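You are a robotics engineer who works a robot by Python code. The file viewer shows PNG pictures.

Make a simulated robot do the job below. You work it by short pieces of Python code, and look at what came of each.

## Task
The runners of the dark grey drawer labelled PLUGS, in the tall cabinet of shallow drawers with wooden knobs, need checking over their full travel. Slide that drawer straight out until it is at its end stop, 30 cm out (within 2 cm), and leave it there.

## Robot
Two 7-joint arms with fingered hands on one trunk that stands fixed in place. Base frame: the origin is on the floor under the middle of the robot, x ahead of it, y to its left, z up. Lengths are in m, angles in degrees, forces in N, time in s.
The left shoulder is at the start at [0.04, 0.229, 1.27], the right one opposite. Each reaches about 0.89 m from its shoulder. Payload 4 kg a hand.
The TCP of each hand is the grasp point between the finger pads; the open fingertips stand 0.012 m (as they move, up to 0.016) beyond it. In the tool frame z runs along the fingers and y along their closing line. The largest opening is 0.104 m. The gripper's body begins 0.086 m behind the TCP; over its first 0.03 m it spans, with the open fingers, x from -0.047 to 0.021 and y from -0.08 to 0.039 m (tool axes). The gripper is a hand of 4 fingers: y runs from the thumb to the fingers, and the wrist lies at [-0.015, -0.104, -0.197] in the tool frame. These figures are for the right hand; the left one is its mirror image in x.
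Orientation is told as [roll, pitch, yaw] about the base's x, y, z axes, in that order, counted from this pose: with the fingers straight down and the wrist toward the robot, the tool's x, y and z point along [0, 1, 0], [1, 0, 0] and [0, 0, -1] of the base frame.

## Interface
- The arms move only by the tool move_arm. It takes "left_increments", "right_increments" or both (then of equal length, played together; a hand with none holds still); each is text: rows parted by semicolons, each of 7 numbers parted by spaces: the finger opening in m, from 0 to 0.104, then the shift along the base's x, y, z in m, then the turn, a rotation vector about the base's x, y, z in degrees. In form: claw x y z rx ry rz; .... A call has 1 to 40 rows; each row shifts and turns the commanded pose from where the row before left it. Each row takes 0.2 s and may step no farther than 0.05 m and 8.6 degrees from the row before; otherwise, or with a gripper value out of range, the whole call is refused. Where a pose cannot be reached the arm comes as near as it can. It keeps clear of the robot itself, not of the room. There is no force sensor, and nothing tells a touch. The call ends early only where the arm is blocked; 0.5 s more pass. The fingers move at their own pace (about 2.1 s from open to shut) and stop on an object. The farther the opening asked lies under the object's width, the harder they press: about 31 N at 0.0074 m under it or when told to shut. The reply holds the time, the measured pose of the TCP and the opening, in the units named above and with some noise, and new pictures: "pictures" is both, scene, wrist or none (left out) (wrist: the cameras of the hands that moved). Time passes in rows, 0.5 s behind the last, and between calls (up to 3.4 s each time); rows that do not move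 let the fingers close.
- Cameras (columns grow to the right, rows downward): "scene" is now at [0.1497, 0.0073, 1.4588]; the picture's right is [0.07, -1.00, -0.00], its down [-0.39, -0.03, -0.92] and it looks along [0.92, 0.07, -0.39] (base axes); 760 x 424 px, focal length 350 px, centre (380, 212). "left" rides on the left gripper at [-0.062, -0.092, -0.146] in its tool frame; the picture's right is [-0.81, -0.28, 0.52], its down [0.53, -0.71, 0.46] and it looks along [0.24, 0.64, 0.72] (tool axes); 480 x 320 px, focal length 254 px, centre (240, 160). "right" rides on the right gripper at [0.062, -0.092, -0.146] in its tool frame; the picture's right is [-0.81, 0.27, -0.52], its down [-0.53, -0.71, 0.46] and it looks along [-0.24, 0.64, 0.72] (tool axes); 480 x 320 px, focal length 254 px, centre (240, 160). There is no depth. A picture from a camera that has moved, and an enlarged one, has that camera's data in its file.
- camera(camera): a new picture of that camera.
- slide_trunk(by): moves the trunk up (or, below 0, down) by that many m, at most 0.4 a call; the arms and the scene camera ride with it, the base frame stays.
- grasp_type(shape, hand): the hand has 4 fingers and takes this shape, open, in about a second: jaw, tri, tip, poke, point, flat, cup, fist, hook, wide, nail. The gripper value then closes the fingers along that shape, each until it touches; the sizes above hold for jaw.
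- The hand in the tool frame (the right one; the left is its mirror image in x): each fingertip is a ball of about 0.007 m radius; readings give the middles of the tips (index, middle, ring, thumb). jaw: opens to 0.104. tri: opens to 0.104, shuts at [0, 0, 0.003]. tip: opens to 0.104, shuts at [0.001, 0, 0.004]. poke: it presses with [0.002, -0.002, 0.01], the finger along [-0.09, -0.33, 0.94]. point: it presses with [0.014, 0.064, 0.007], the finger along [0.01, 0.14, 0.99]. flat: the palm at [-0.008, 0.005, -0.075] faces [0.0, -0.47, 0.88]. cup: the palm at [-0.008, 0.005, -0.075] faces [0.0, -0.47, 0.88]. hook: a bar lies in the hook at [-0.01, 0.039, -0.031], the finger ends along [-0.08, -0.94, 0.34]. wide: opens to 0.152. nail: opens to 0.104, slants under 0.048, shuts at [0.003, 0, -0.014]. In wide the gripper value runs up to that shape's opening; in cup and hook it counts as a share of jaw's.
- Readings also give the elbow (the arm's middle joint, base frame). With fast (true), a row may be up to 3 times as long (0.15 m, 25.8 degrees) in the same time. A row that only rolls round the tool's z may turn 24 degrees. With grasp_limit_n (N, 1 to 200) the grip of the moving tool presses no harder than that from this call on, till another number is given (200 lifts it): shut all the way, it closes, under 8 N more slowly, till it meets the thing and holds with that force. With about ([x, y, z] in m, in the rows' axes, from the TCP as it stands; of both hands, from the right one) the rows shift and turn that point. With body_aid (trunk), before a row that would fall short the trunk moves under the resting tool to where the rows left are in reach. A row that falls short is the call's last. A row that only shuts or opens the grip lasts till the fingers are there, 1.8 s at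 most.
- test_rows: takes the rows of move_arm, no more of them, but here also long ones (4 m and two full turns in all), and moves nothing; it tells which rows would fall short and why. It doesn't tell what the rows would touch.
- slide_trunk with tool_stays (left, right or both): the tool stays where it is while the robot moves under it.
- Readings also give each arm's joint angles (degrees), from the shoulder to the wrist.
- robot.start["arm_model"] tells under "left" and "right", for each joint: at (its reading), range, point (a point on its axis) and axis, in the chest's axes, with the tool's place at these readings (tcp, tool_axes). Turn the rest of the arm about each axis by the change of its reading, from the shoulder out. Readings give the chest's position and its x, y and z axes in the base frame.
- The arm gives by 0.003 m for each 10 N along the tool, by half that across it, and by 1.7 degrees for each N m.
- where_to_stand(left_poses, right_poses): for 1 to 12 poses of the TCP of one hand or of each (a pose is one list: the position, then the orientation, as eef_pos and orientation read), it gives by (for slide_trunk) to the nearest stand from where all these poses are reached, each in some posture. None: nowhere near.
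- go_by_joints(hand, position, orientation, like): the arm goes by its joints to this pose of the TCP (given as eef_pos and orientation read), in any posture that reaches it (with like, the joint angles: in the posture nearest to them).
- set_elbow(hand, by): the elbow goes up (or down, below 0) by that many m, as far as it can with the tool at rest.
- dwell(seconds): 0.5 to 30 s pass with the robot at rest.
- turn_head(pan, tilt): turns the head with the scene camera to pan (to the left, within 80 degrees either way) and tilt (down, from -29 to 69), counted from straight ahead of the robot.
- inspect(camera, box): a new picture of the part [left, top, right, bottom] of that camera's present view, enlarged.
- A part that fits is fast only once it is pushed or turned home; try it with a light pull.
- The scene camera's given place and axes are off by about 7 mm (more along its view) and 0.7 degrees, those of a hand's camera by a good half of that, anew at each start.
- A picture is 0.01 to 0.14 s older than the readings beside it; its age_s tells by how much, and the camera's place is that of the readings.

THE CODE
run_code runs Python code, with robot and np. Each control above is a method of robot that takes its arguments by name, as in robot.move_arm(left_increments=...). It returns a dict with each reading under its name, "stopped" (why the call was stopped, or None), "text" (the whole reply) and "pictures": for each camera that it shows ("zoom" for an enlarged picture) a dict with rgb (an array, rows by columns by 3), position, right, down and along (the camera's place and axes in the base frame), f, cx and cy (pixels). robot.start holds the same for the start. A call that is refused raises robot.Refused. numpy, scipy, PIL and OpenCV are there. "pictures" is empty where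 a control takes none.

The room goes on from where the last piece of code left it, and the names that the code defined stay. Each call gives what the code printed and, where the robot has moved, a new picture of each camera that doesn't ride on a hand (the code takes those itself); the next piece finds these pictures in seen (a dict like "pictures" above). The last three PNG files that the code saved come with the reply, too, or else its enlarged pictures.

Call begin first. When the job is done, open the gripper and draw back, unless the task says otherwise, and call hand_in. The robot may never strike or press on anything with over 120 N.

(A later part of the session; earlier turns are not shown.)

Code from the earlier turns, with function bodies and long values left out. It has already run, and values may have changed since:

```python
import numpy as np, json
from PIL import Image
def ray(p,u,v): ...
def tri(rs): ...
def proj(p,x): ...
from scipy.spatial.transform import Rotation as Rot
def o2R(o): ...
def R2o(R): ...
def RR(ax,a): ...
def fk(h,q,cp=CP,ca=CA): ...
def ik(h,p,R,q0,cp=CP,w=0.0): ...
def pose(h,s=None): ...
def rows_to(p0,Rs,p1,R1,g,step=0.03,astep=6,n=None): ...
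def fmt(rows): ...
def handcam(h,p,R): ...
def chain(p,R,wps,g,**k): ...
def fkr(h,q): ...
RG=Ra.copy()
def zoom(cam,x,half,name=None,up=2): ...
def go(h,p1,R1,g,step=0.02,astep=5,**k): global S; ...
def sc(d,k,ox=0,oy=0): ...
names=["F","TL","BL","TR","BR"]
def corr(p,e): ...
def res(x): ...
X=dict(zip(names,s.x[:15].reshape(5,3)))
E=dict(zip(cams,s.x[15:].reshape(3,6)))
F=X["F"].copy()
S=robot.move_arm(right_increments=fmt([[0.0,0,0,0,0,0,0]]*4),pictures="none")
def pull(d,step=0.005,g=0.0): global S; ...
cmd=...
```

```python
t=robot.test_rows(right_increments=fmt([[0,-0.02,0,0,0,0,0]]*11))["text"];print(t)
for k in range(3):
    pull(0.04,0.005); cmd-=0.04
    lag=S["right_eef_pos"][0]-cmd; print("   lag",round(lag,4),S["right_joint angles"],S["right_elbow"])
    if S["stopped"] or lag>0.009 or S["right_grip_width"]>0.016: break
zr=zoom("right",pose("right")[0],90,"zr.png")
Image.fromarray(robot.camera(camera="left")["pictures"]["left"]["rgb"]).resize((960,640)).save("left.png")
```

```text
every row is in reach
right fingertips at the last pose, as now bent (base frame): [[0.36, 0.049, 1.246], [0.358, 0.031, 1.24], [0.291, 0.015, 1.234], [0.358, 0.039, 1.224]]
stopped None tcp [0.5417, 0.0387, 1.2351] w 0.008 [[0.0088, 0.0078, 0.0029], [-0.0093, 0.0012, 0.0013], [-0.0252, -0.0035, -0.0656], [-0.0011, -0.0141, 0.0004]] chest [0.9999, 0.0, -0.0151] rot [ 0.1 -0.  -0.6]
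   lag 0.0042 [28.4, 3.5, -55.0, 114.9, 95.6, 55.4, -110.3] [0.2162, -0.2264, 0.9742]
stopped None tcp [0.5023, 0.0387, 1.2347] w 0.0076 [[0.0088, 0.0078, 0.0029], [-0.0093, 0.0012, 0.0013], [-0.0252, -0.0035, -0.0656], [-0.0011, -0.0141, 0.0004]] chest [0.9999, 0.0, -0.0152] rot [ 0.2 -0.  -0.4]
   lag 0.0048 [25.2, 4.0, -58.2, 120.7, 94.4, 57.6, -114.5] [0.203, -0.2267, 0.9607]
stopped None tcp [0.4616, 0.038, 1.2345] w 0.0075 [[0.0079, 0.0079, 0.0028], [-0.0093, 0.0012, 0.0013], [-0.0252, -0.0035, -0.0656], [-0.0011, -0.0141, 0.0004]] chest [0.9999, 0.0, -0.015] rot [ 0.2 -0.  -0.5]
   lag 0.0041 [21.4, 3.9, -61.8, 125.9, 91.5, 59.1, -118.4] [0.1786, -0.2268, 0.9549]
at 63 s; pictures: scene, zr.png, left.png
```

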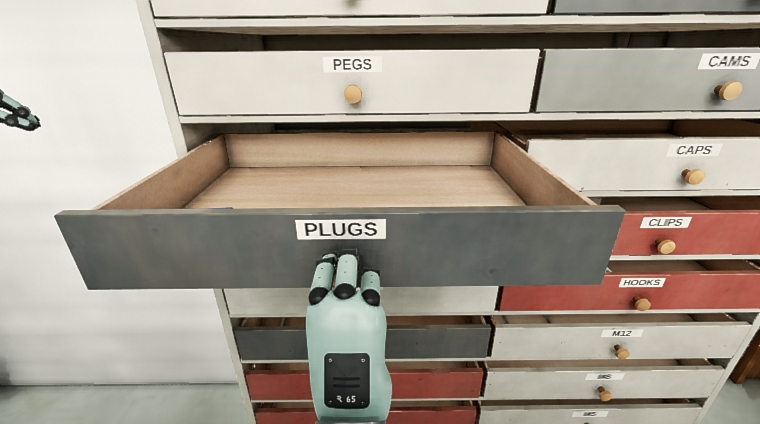

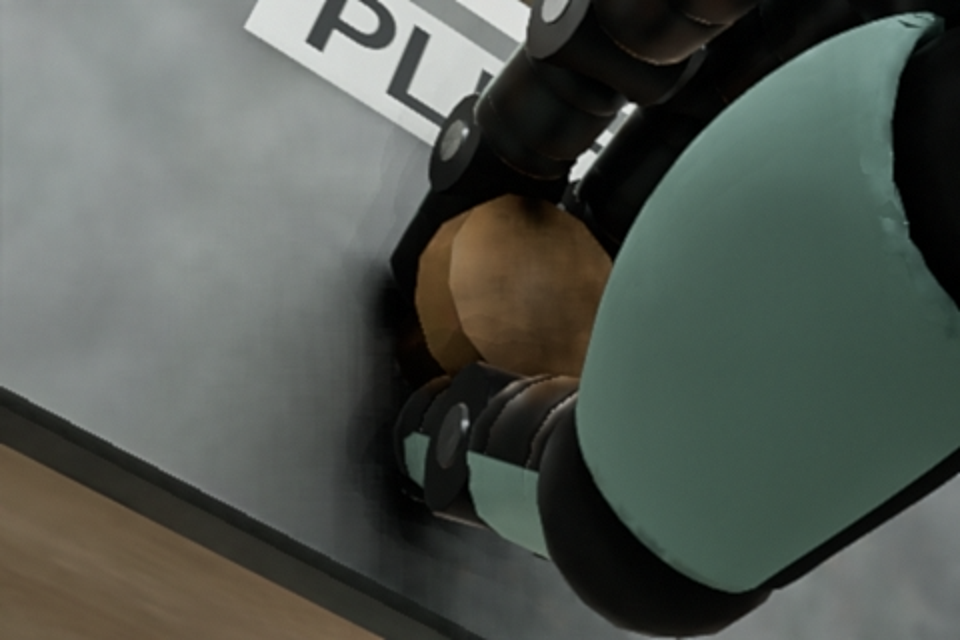

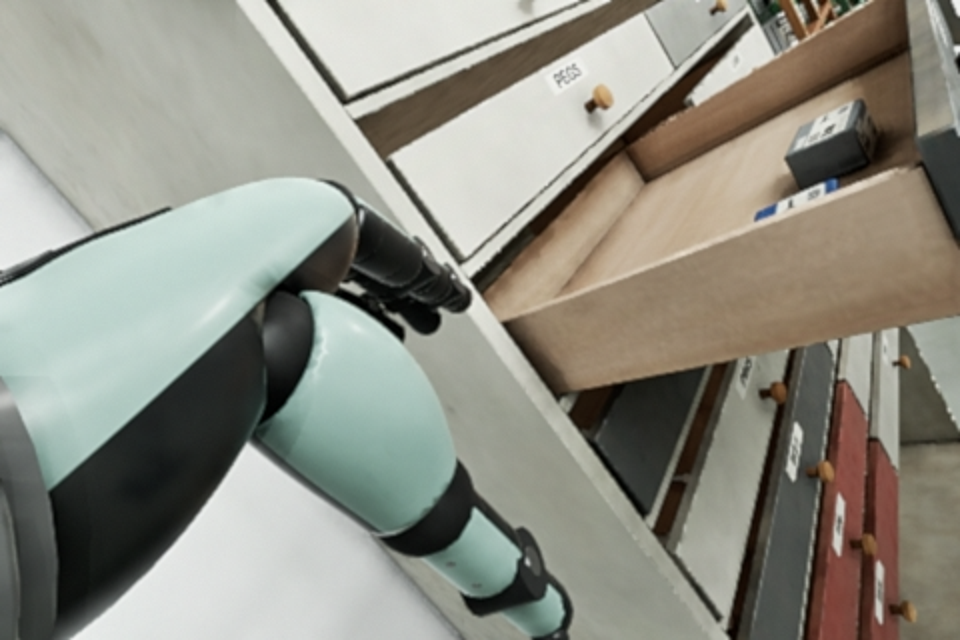

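```python
pull(0.02,0.004); cmd-=0.02
print("   lag",round(S["right_eef_pos"][0]-cmd,4))
for k in range(6):
    lag=S["right_eef_pos"][0]-cmd
    if S["stopped"] or lag>0.0075 or S["right_grip_width"]>0.014: break
    pull(0.004,0.002); cmd-=0.004
    print("   lag",round(S["right_eef_pos"][0]-cmd,4),"out",round(0.7305-S["right_eef_pos"][0],4))
zr=zoom("right",pose("right")[0],90,"zr.png")
```

```text
stopped None tcp [0.4427, 0.0386, 1.2353] w 0.0075 [[0.0079, 0.0079, 0.0028], [-0.0093, 0.0012, 0.0013], [-0.0252, -0.0035, -0.0656], [-0.0011, -0.0141, 0.0004]] chest [0.9999, 0.0, -0.015] rot [ 0.2 -0.  -0.6]
   lag 0.0052
stopped None tcp [0.4368, 0.0382, 1.2352] w 0.0075 [[0.0079, 0.0079, 0.0028], [-0.0093, 0.0004, 0.0007], [-0.0252, -0.0035, -0.0656], [-0.0011, -0.0141, 0.0004]] chest [0.9999, 0.0, -0.0151] rot [ 0.2 -0.  -0.5]
   lag 0.0033 out 0.2937
stopped None tcp [0.4341, 0.039, 1.2352] w 0.0075 [[0.0079, 0.0079, 0.0028], [-0.0093, 0.0004, 0.0007], [-0.0252, -0.0035, -0.0656], [-0.0011, -0.0141, 0.0004]] chest [0.9999, 0.0, -0.0153] rot [ 0.1 -0.  -0.4]
   lag 0.0046 out 0.2964
stopped None tcp [0.4331, 0.0388, 1.2354] w 0.0073 [[0.0079, 0.0079, 0.0028], [-0.0096, 0.0021, 0.0011], [-0.0252, -0.0035, -0.0656], [-0.0011, -0.0141, 0.0004]] chest [0.9999, 0.0, -0.0164] rot [ 0.3  0.2 -0.7]
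   lag 0.0076 out 0.2974
at 66 s; pictures: scene, zr.png
```

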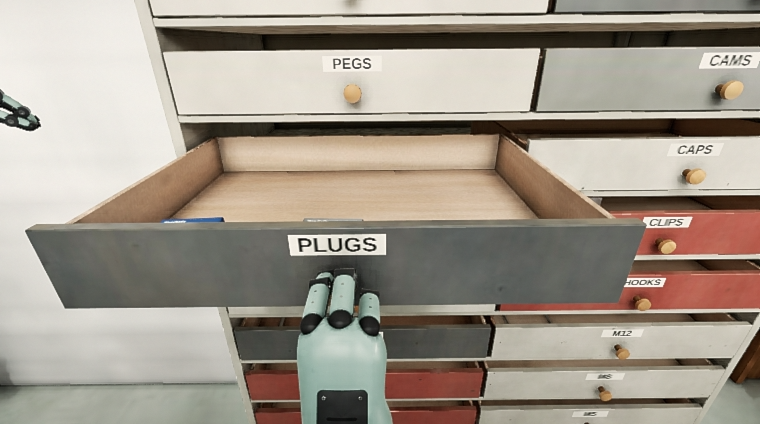

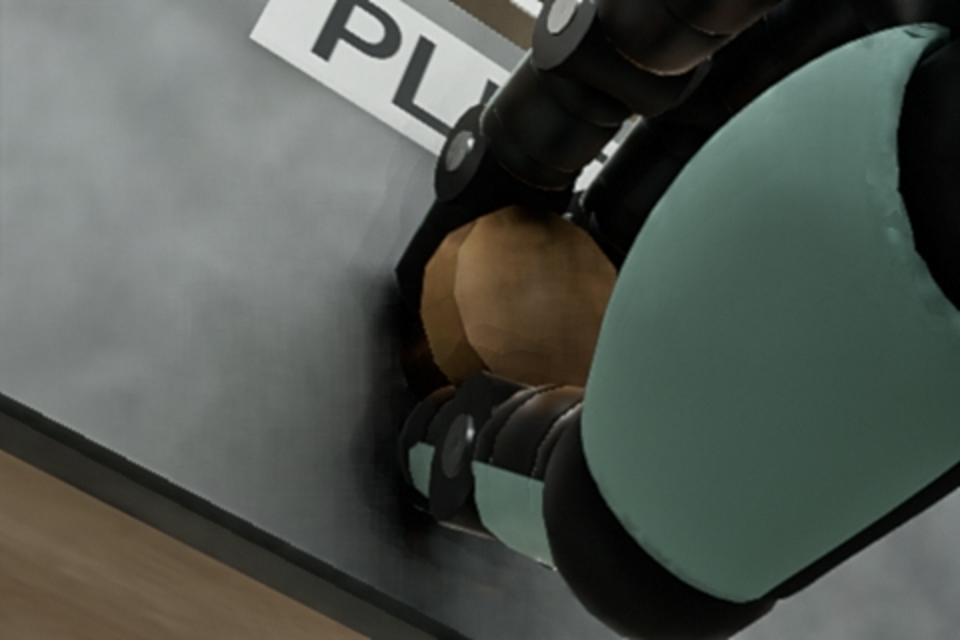

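```python
pull(0.003,0.0015); cmd-=0.003
print("   lag",round(S["right_eef_pos"][0]-cmd,4))
pull(-0.006,0.002); cmd+=0.006
print("   lag",round(S["right_eef_pos"][0]-cmd,4))
S=robot.move_arm(right_increments=fmt([[0.025,0,0,0,0,0,0],[0.04,0,0,0,0,0,0],[0.058,0,0,0,0,0,0]]),pictures="none")
print(S["right_eef_pos"],S["right_grip_width"],S["right_fingertips"])
zr=zoom("right",pose("right")[0],90,"zr.png")
print(robot.test_rows(right_increments=fmt([[0.058,-0.01,0,0,0,0,0]]*7))["text"])
```

```text
stopped None tcp [0.4329, 0.0388, 1.2353] w 0.0072 [[0.0079, 0.0079, 0.0028], [-0.0091, 0.0016, 0.0019], [-0.0252, -0.0035, -0.0656], [-0.0011, -0.0141, 0.0004]] chest [0.9999, 0.0, -0.0172] rot [ 0.1  0.3 -0.6]
   lag 0.0104
stopped None tcp [0.4331, 0.0388, 1.2356] w 0.0073 [[0.0079, 0.0079, 0.0028], [-0.0087, 0.0022, 0.0013], [-0.0252, -0.0035, -0.0656], [-0.0011, -0.0141, 0.0004]] chest [0.9999, 0.0, -0.0152] rot [ 0.2  0.  -0.6]
   lag 0.0046
[0.4286, 0.0397, 1.2388] 0.0555 [[0.0092, 0.0348, 0.0037], [-0.0092, 0.0353, 0.0041], [-0.0251, -0.0071, -0.0561], [0.0, -0.0362, 0.0031]]
every row is in reach
right fingertips at the last pose, as now bent (base frame): [[0.362, 0.049, 1.273], [0.362, 0.031, 1.274], [0.302, 0.015, 1.231], [0.361, 0.04, 1.202]]
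at 71 s; pictures: scene, zr.png
```

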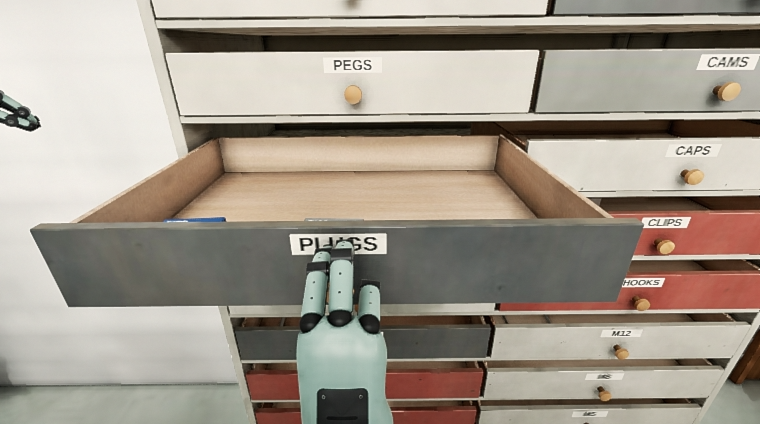

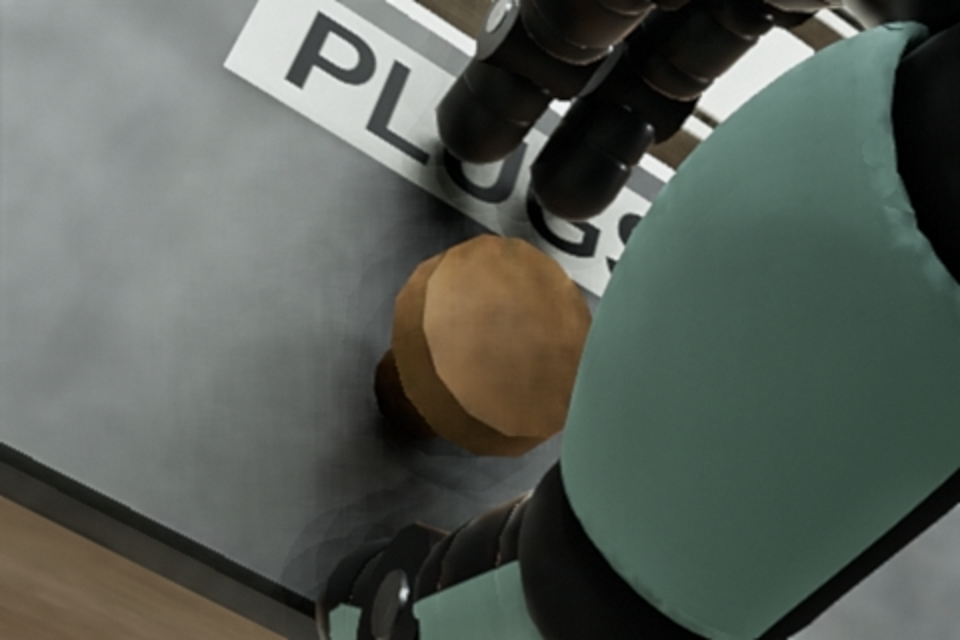

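```python
S=robot.move_arm(right_increments=fmt([[0.058,-0.008,0,0,0,0,0]]*7),pictures="none");print(S["stopped"],S["right_eef_pos"],S["right_joint angles"],S["right_elbow"])
KE=F-[0.3,0,0]
zr=zoom("right",KE+[0.02,0,0.025],90,"zr.png")
zs=zoom("scene",KE+[0.02,0,0.025],90,"zs.png",up=1)
for n in names: print(n,(proj(corr(zr,E["right"]),X[n]-[0.3,0,0])*2).round(0),proj(corr(zs,E["scene"]),X[n]-[0.3,0,0]).round(0))
pr,Rr=pose("right")
for tgt,R1 in [([0.34,0.038,1.10],RG),([0.33,0.0,1.05],RR("y",20)@RG),([0.33,0.05,1.12],RR("z",25)@RG)]:
    print(tgt,robot.test_rows(right_increments=fmt(rows_to(pr,Rr,tgt,R1,0.058)))["text"][:300])
```

```text
None [0.3714, 0.0389, 1.2388] [13.8, 3.2, -72.3, 134.8, 83.0, 62.2, -126.0] [0.1303, -0.2181, 0.9405]
F [476. 446.] [375. 353.]
TL [312. 115.] [174.  96.]
BL [258. 208.] [184. 181.]
TR [702. 347.] [574.  95.]
BR [675. 445.] [574. 178.]
[0.34, 0.038, 1.1] every row is in reach
right fingertips at the last pose, as now bent (base frame): [[0.344, 0.048, 1.134], [0.344, 0.03, 1.135], [0.284, 0.014, 1.092], [0.343, 0.039, 1.063]]
[0.33, 0.0, 1.05] right hand would fall short: row 7 (row 7: the arm would meet the robot's body; short by 0.017 m and 2.0 degrees; no clear posture reaches the last pose from here; it does with the tool turned by [10.0, 0.0, 28.0] degrees about the base axes; with body_aid the robot looks for a place from which the 
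[0.33, 0.05, 1.12] every row is in reach
right fingertips at the last pose, as now bent (base frame): [[0.33, 0.061, 1.154], [0.338, 0.044, 1.155], [0.29, 0.004, 1.112], [0.333, 0.052, 1.083]]
at 72 s; pictures: scene, zr.png, zs.png
```

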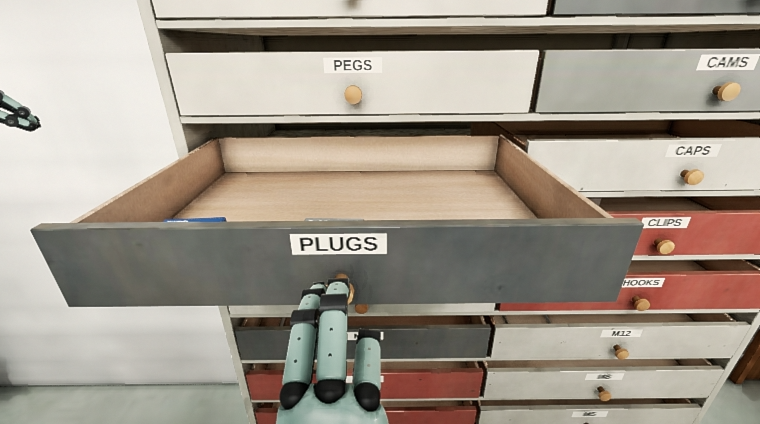

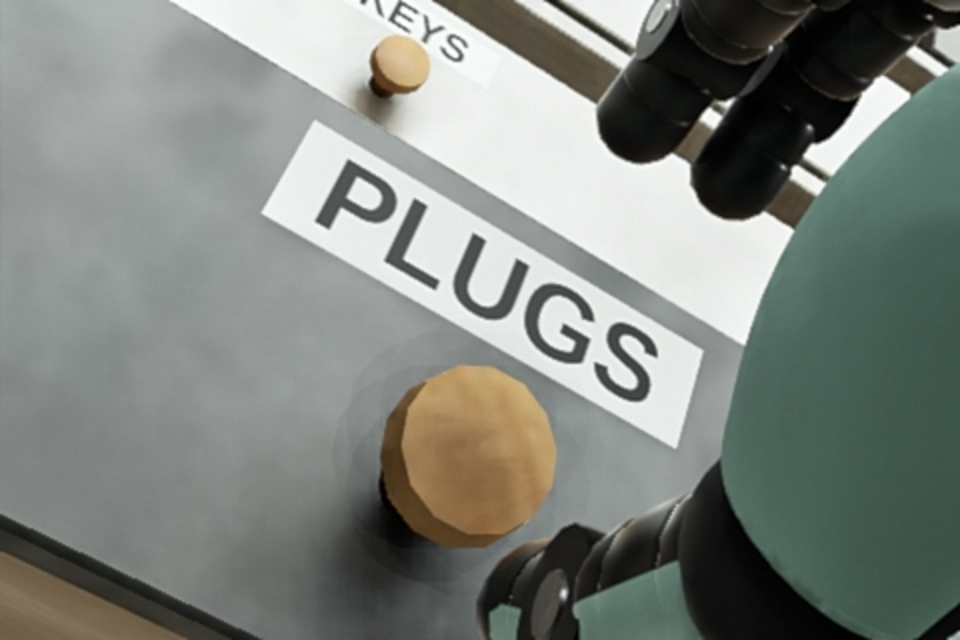

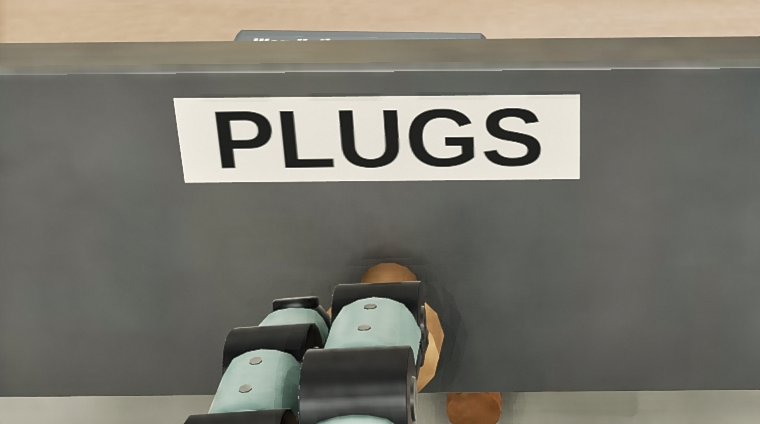

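```python
o1=sc(dict(TL=(315,120),BL=(261,212),TR=(704,351),BR=(677,449)),2); o2=dict(TL=(173,98),BL=(184,183),TR=(580,94),BR=(580,179))
for n in o1:
    x,e=tri([ray(corr(zr,E["right"]),*o1[n]),ray(corr(zs,E["scene"]),*o2[n])]);print(n,(x-X[n]).round(4),e)
rows=rows_to(pr,Rr,[0.365,0.038,1.11],RG,0.058,step=0.015)
t=robot.test_rows(right_increments=fmt(rows))["text"];print(t[:100])
if "every row" in t:
    S=robot.move_arm(right_increments=fmt(rows),pictures="none");print(S["stopped"],S["right_eef_pos"],S["right_elbow"])
S=robot.dwell(seconds=5)
zs2=robot.inspect(camera="scene",box=[250,210,430,310])["pictures"]["zoom"];Image.fromarray(zs2["rgb"]).save("zs.png")
for n in names: print(n,proj(corr(zs2,E["scene"]),X[n]-[0.3,0,0]).round(0))
Image.fromarray(robot.camera(camera="left")["pictures"]["left"]["rgb"]).resize((960,640)).save("left.png")
```

```text
TL [-0.3002 -0.0004 -0.0004] [0.0005, 0.0005]
BL [-0.3003 -0.0004 -0.0004] [0.0004, 0.0004]
TR [-2.993e-01 -1.200e-03 -2.000e-04] [0.0001, 0.0001]
BR [-0.2996 -0.0011 -0.0003] [0.0002, 0.0002]
every row is in reach
right fingertips at the last pose, as now bent (base frame): [[0.369, 0.048, 1
None [0.3649, 0.0401, 1.1088] [0.1599, -0.2864, 0.9552]
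F [370. 363.]
TL [168. 105.]
BL [178. 190.]
TR [571. 103.]
BR [571. 187.]
at 80 s; pictures: scene, zs.png, left.png
```

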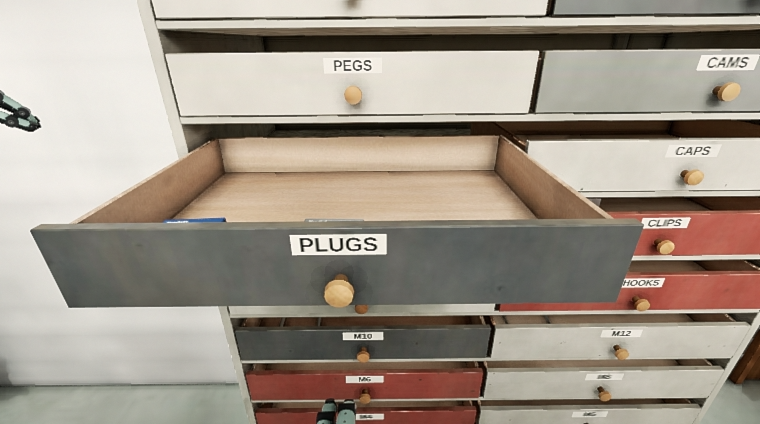

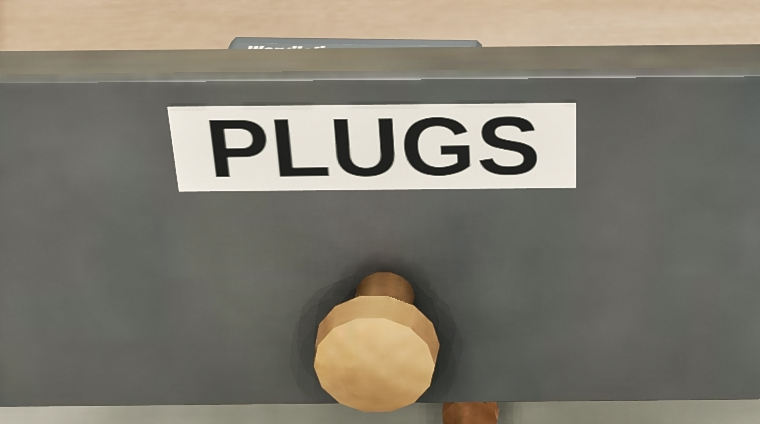

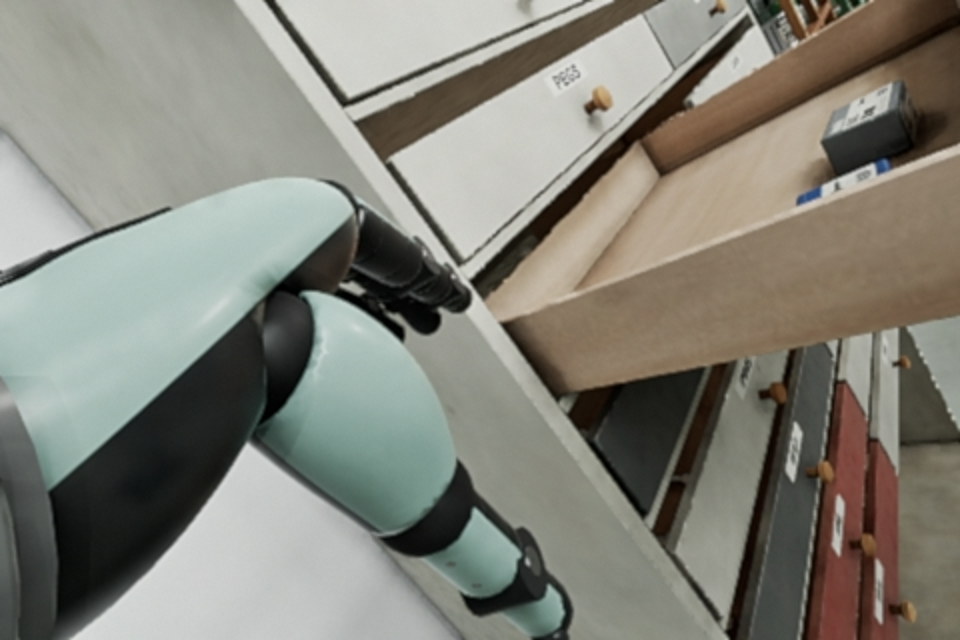

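```python
S=robot.move_arm(right_increments=fmt([[0.104,0,0,-0.005,0,0,0]]*3),pictures="none");print(S["stopped"],S["right_eef_pos"],S["right_grip_width"])
```

```text
None [0.3648, 0.0382, 1.0958] 0.0952
at 81 s; pictures: scene
```

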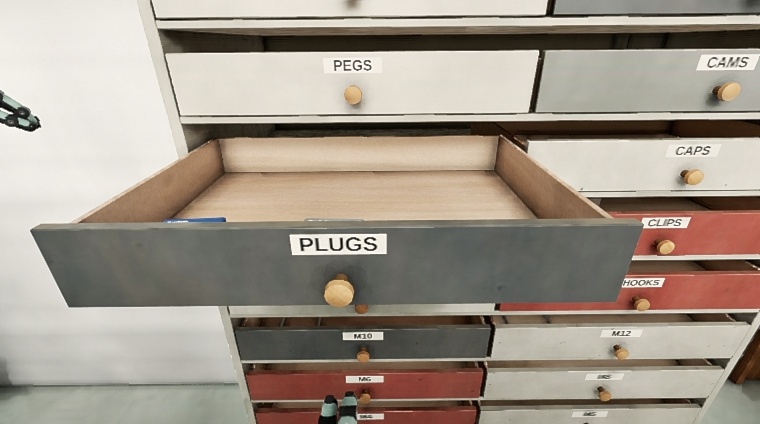

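Request:
hand_in()

```text
Handed in.
```

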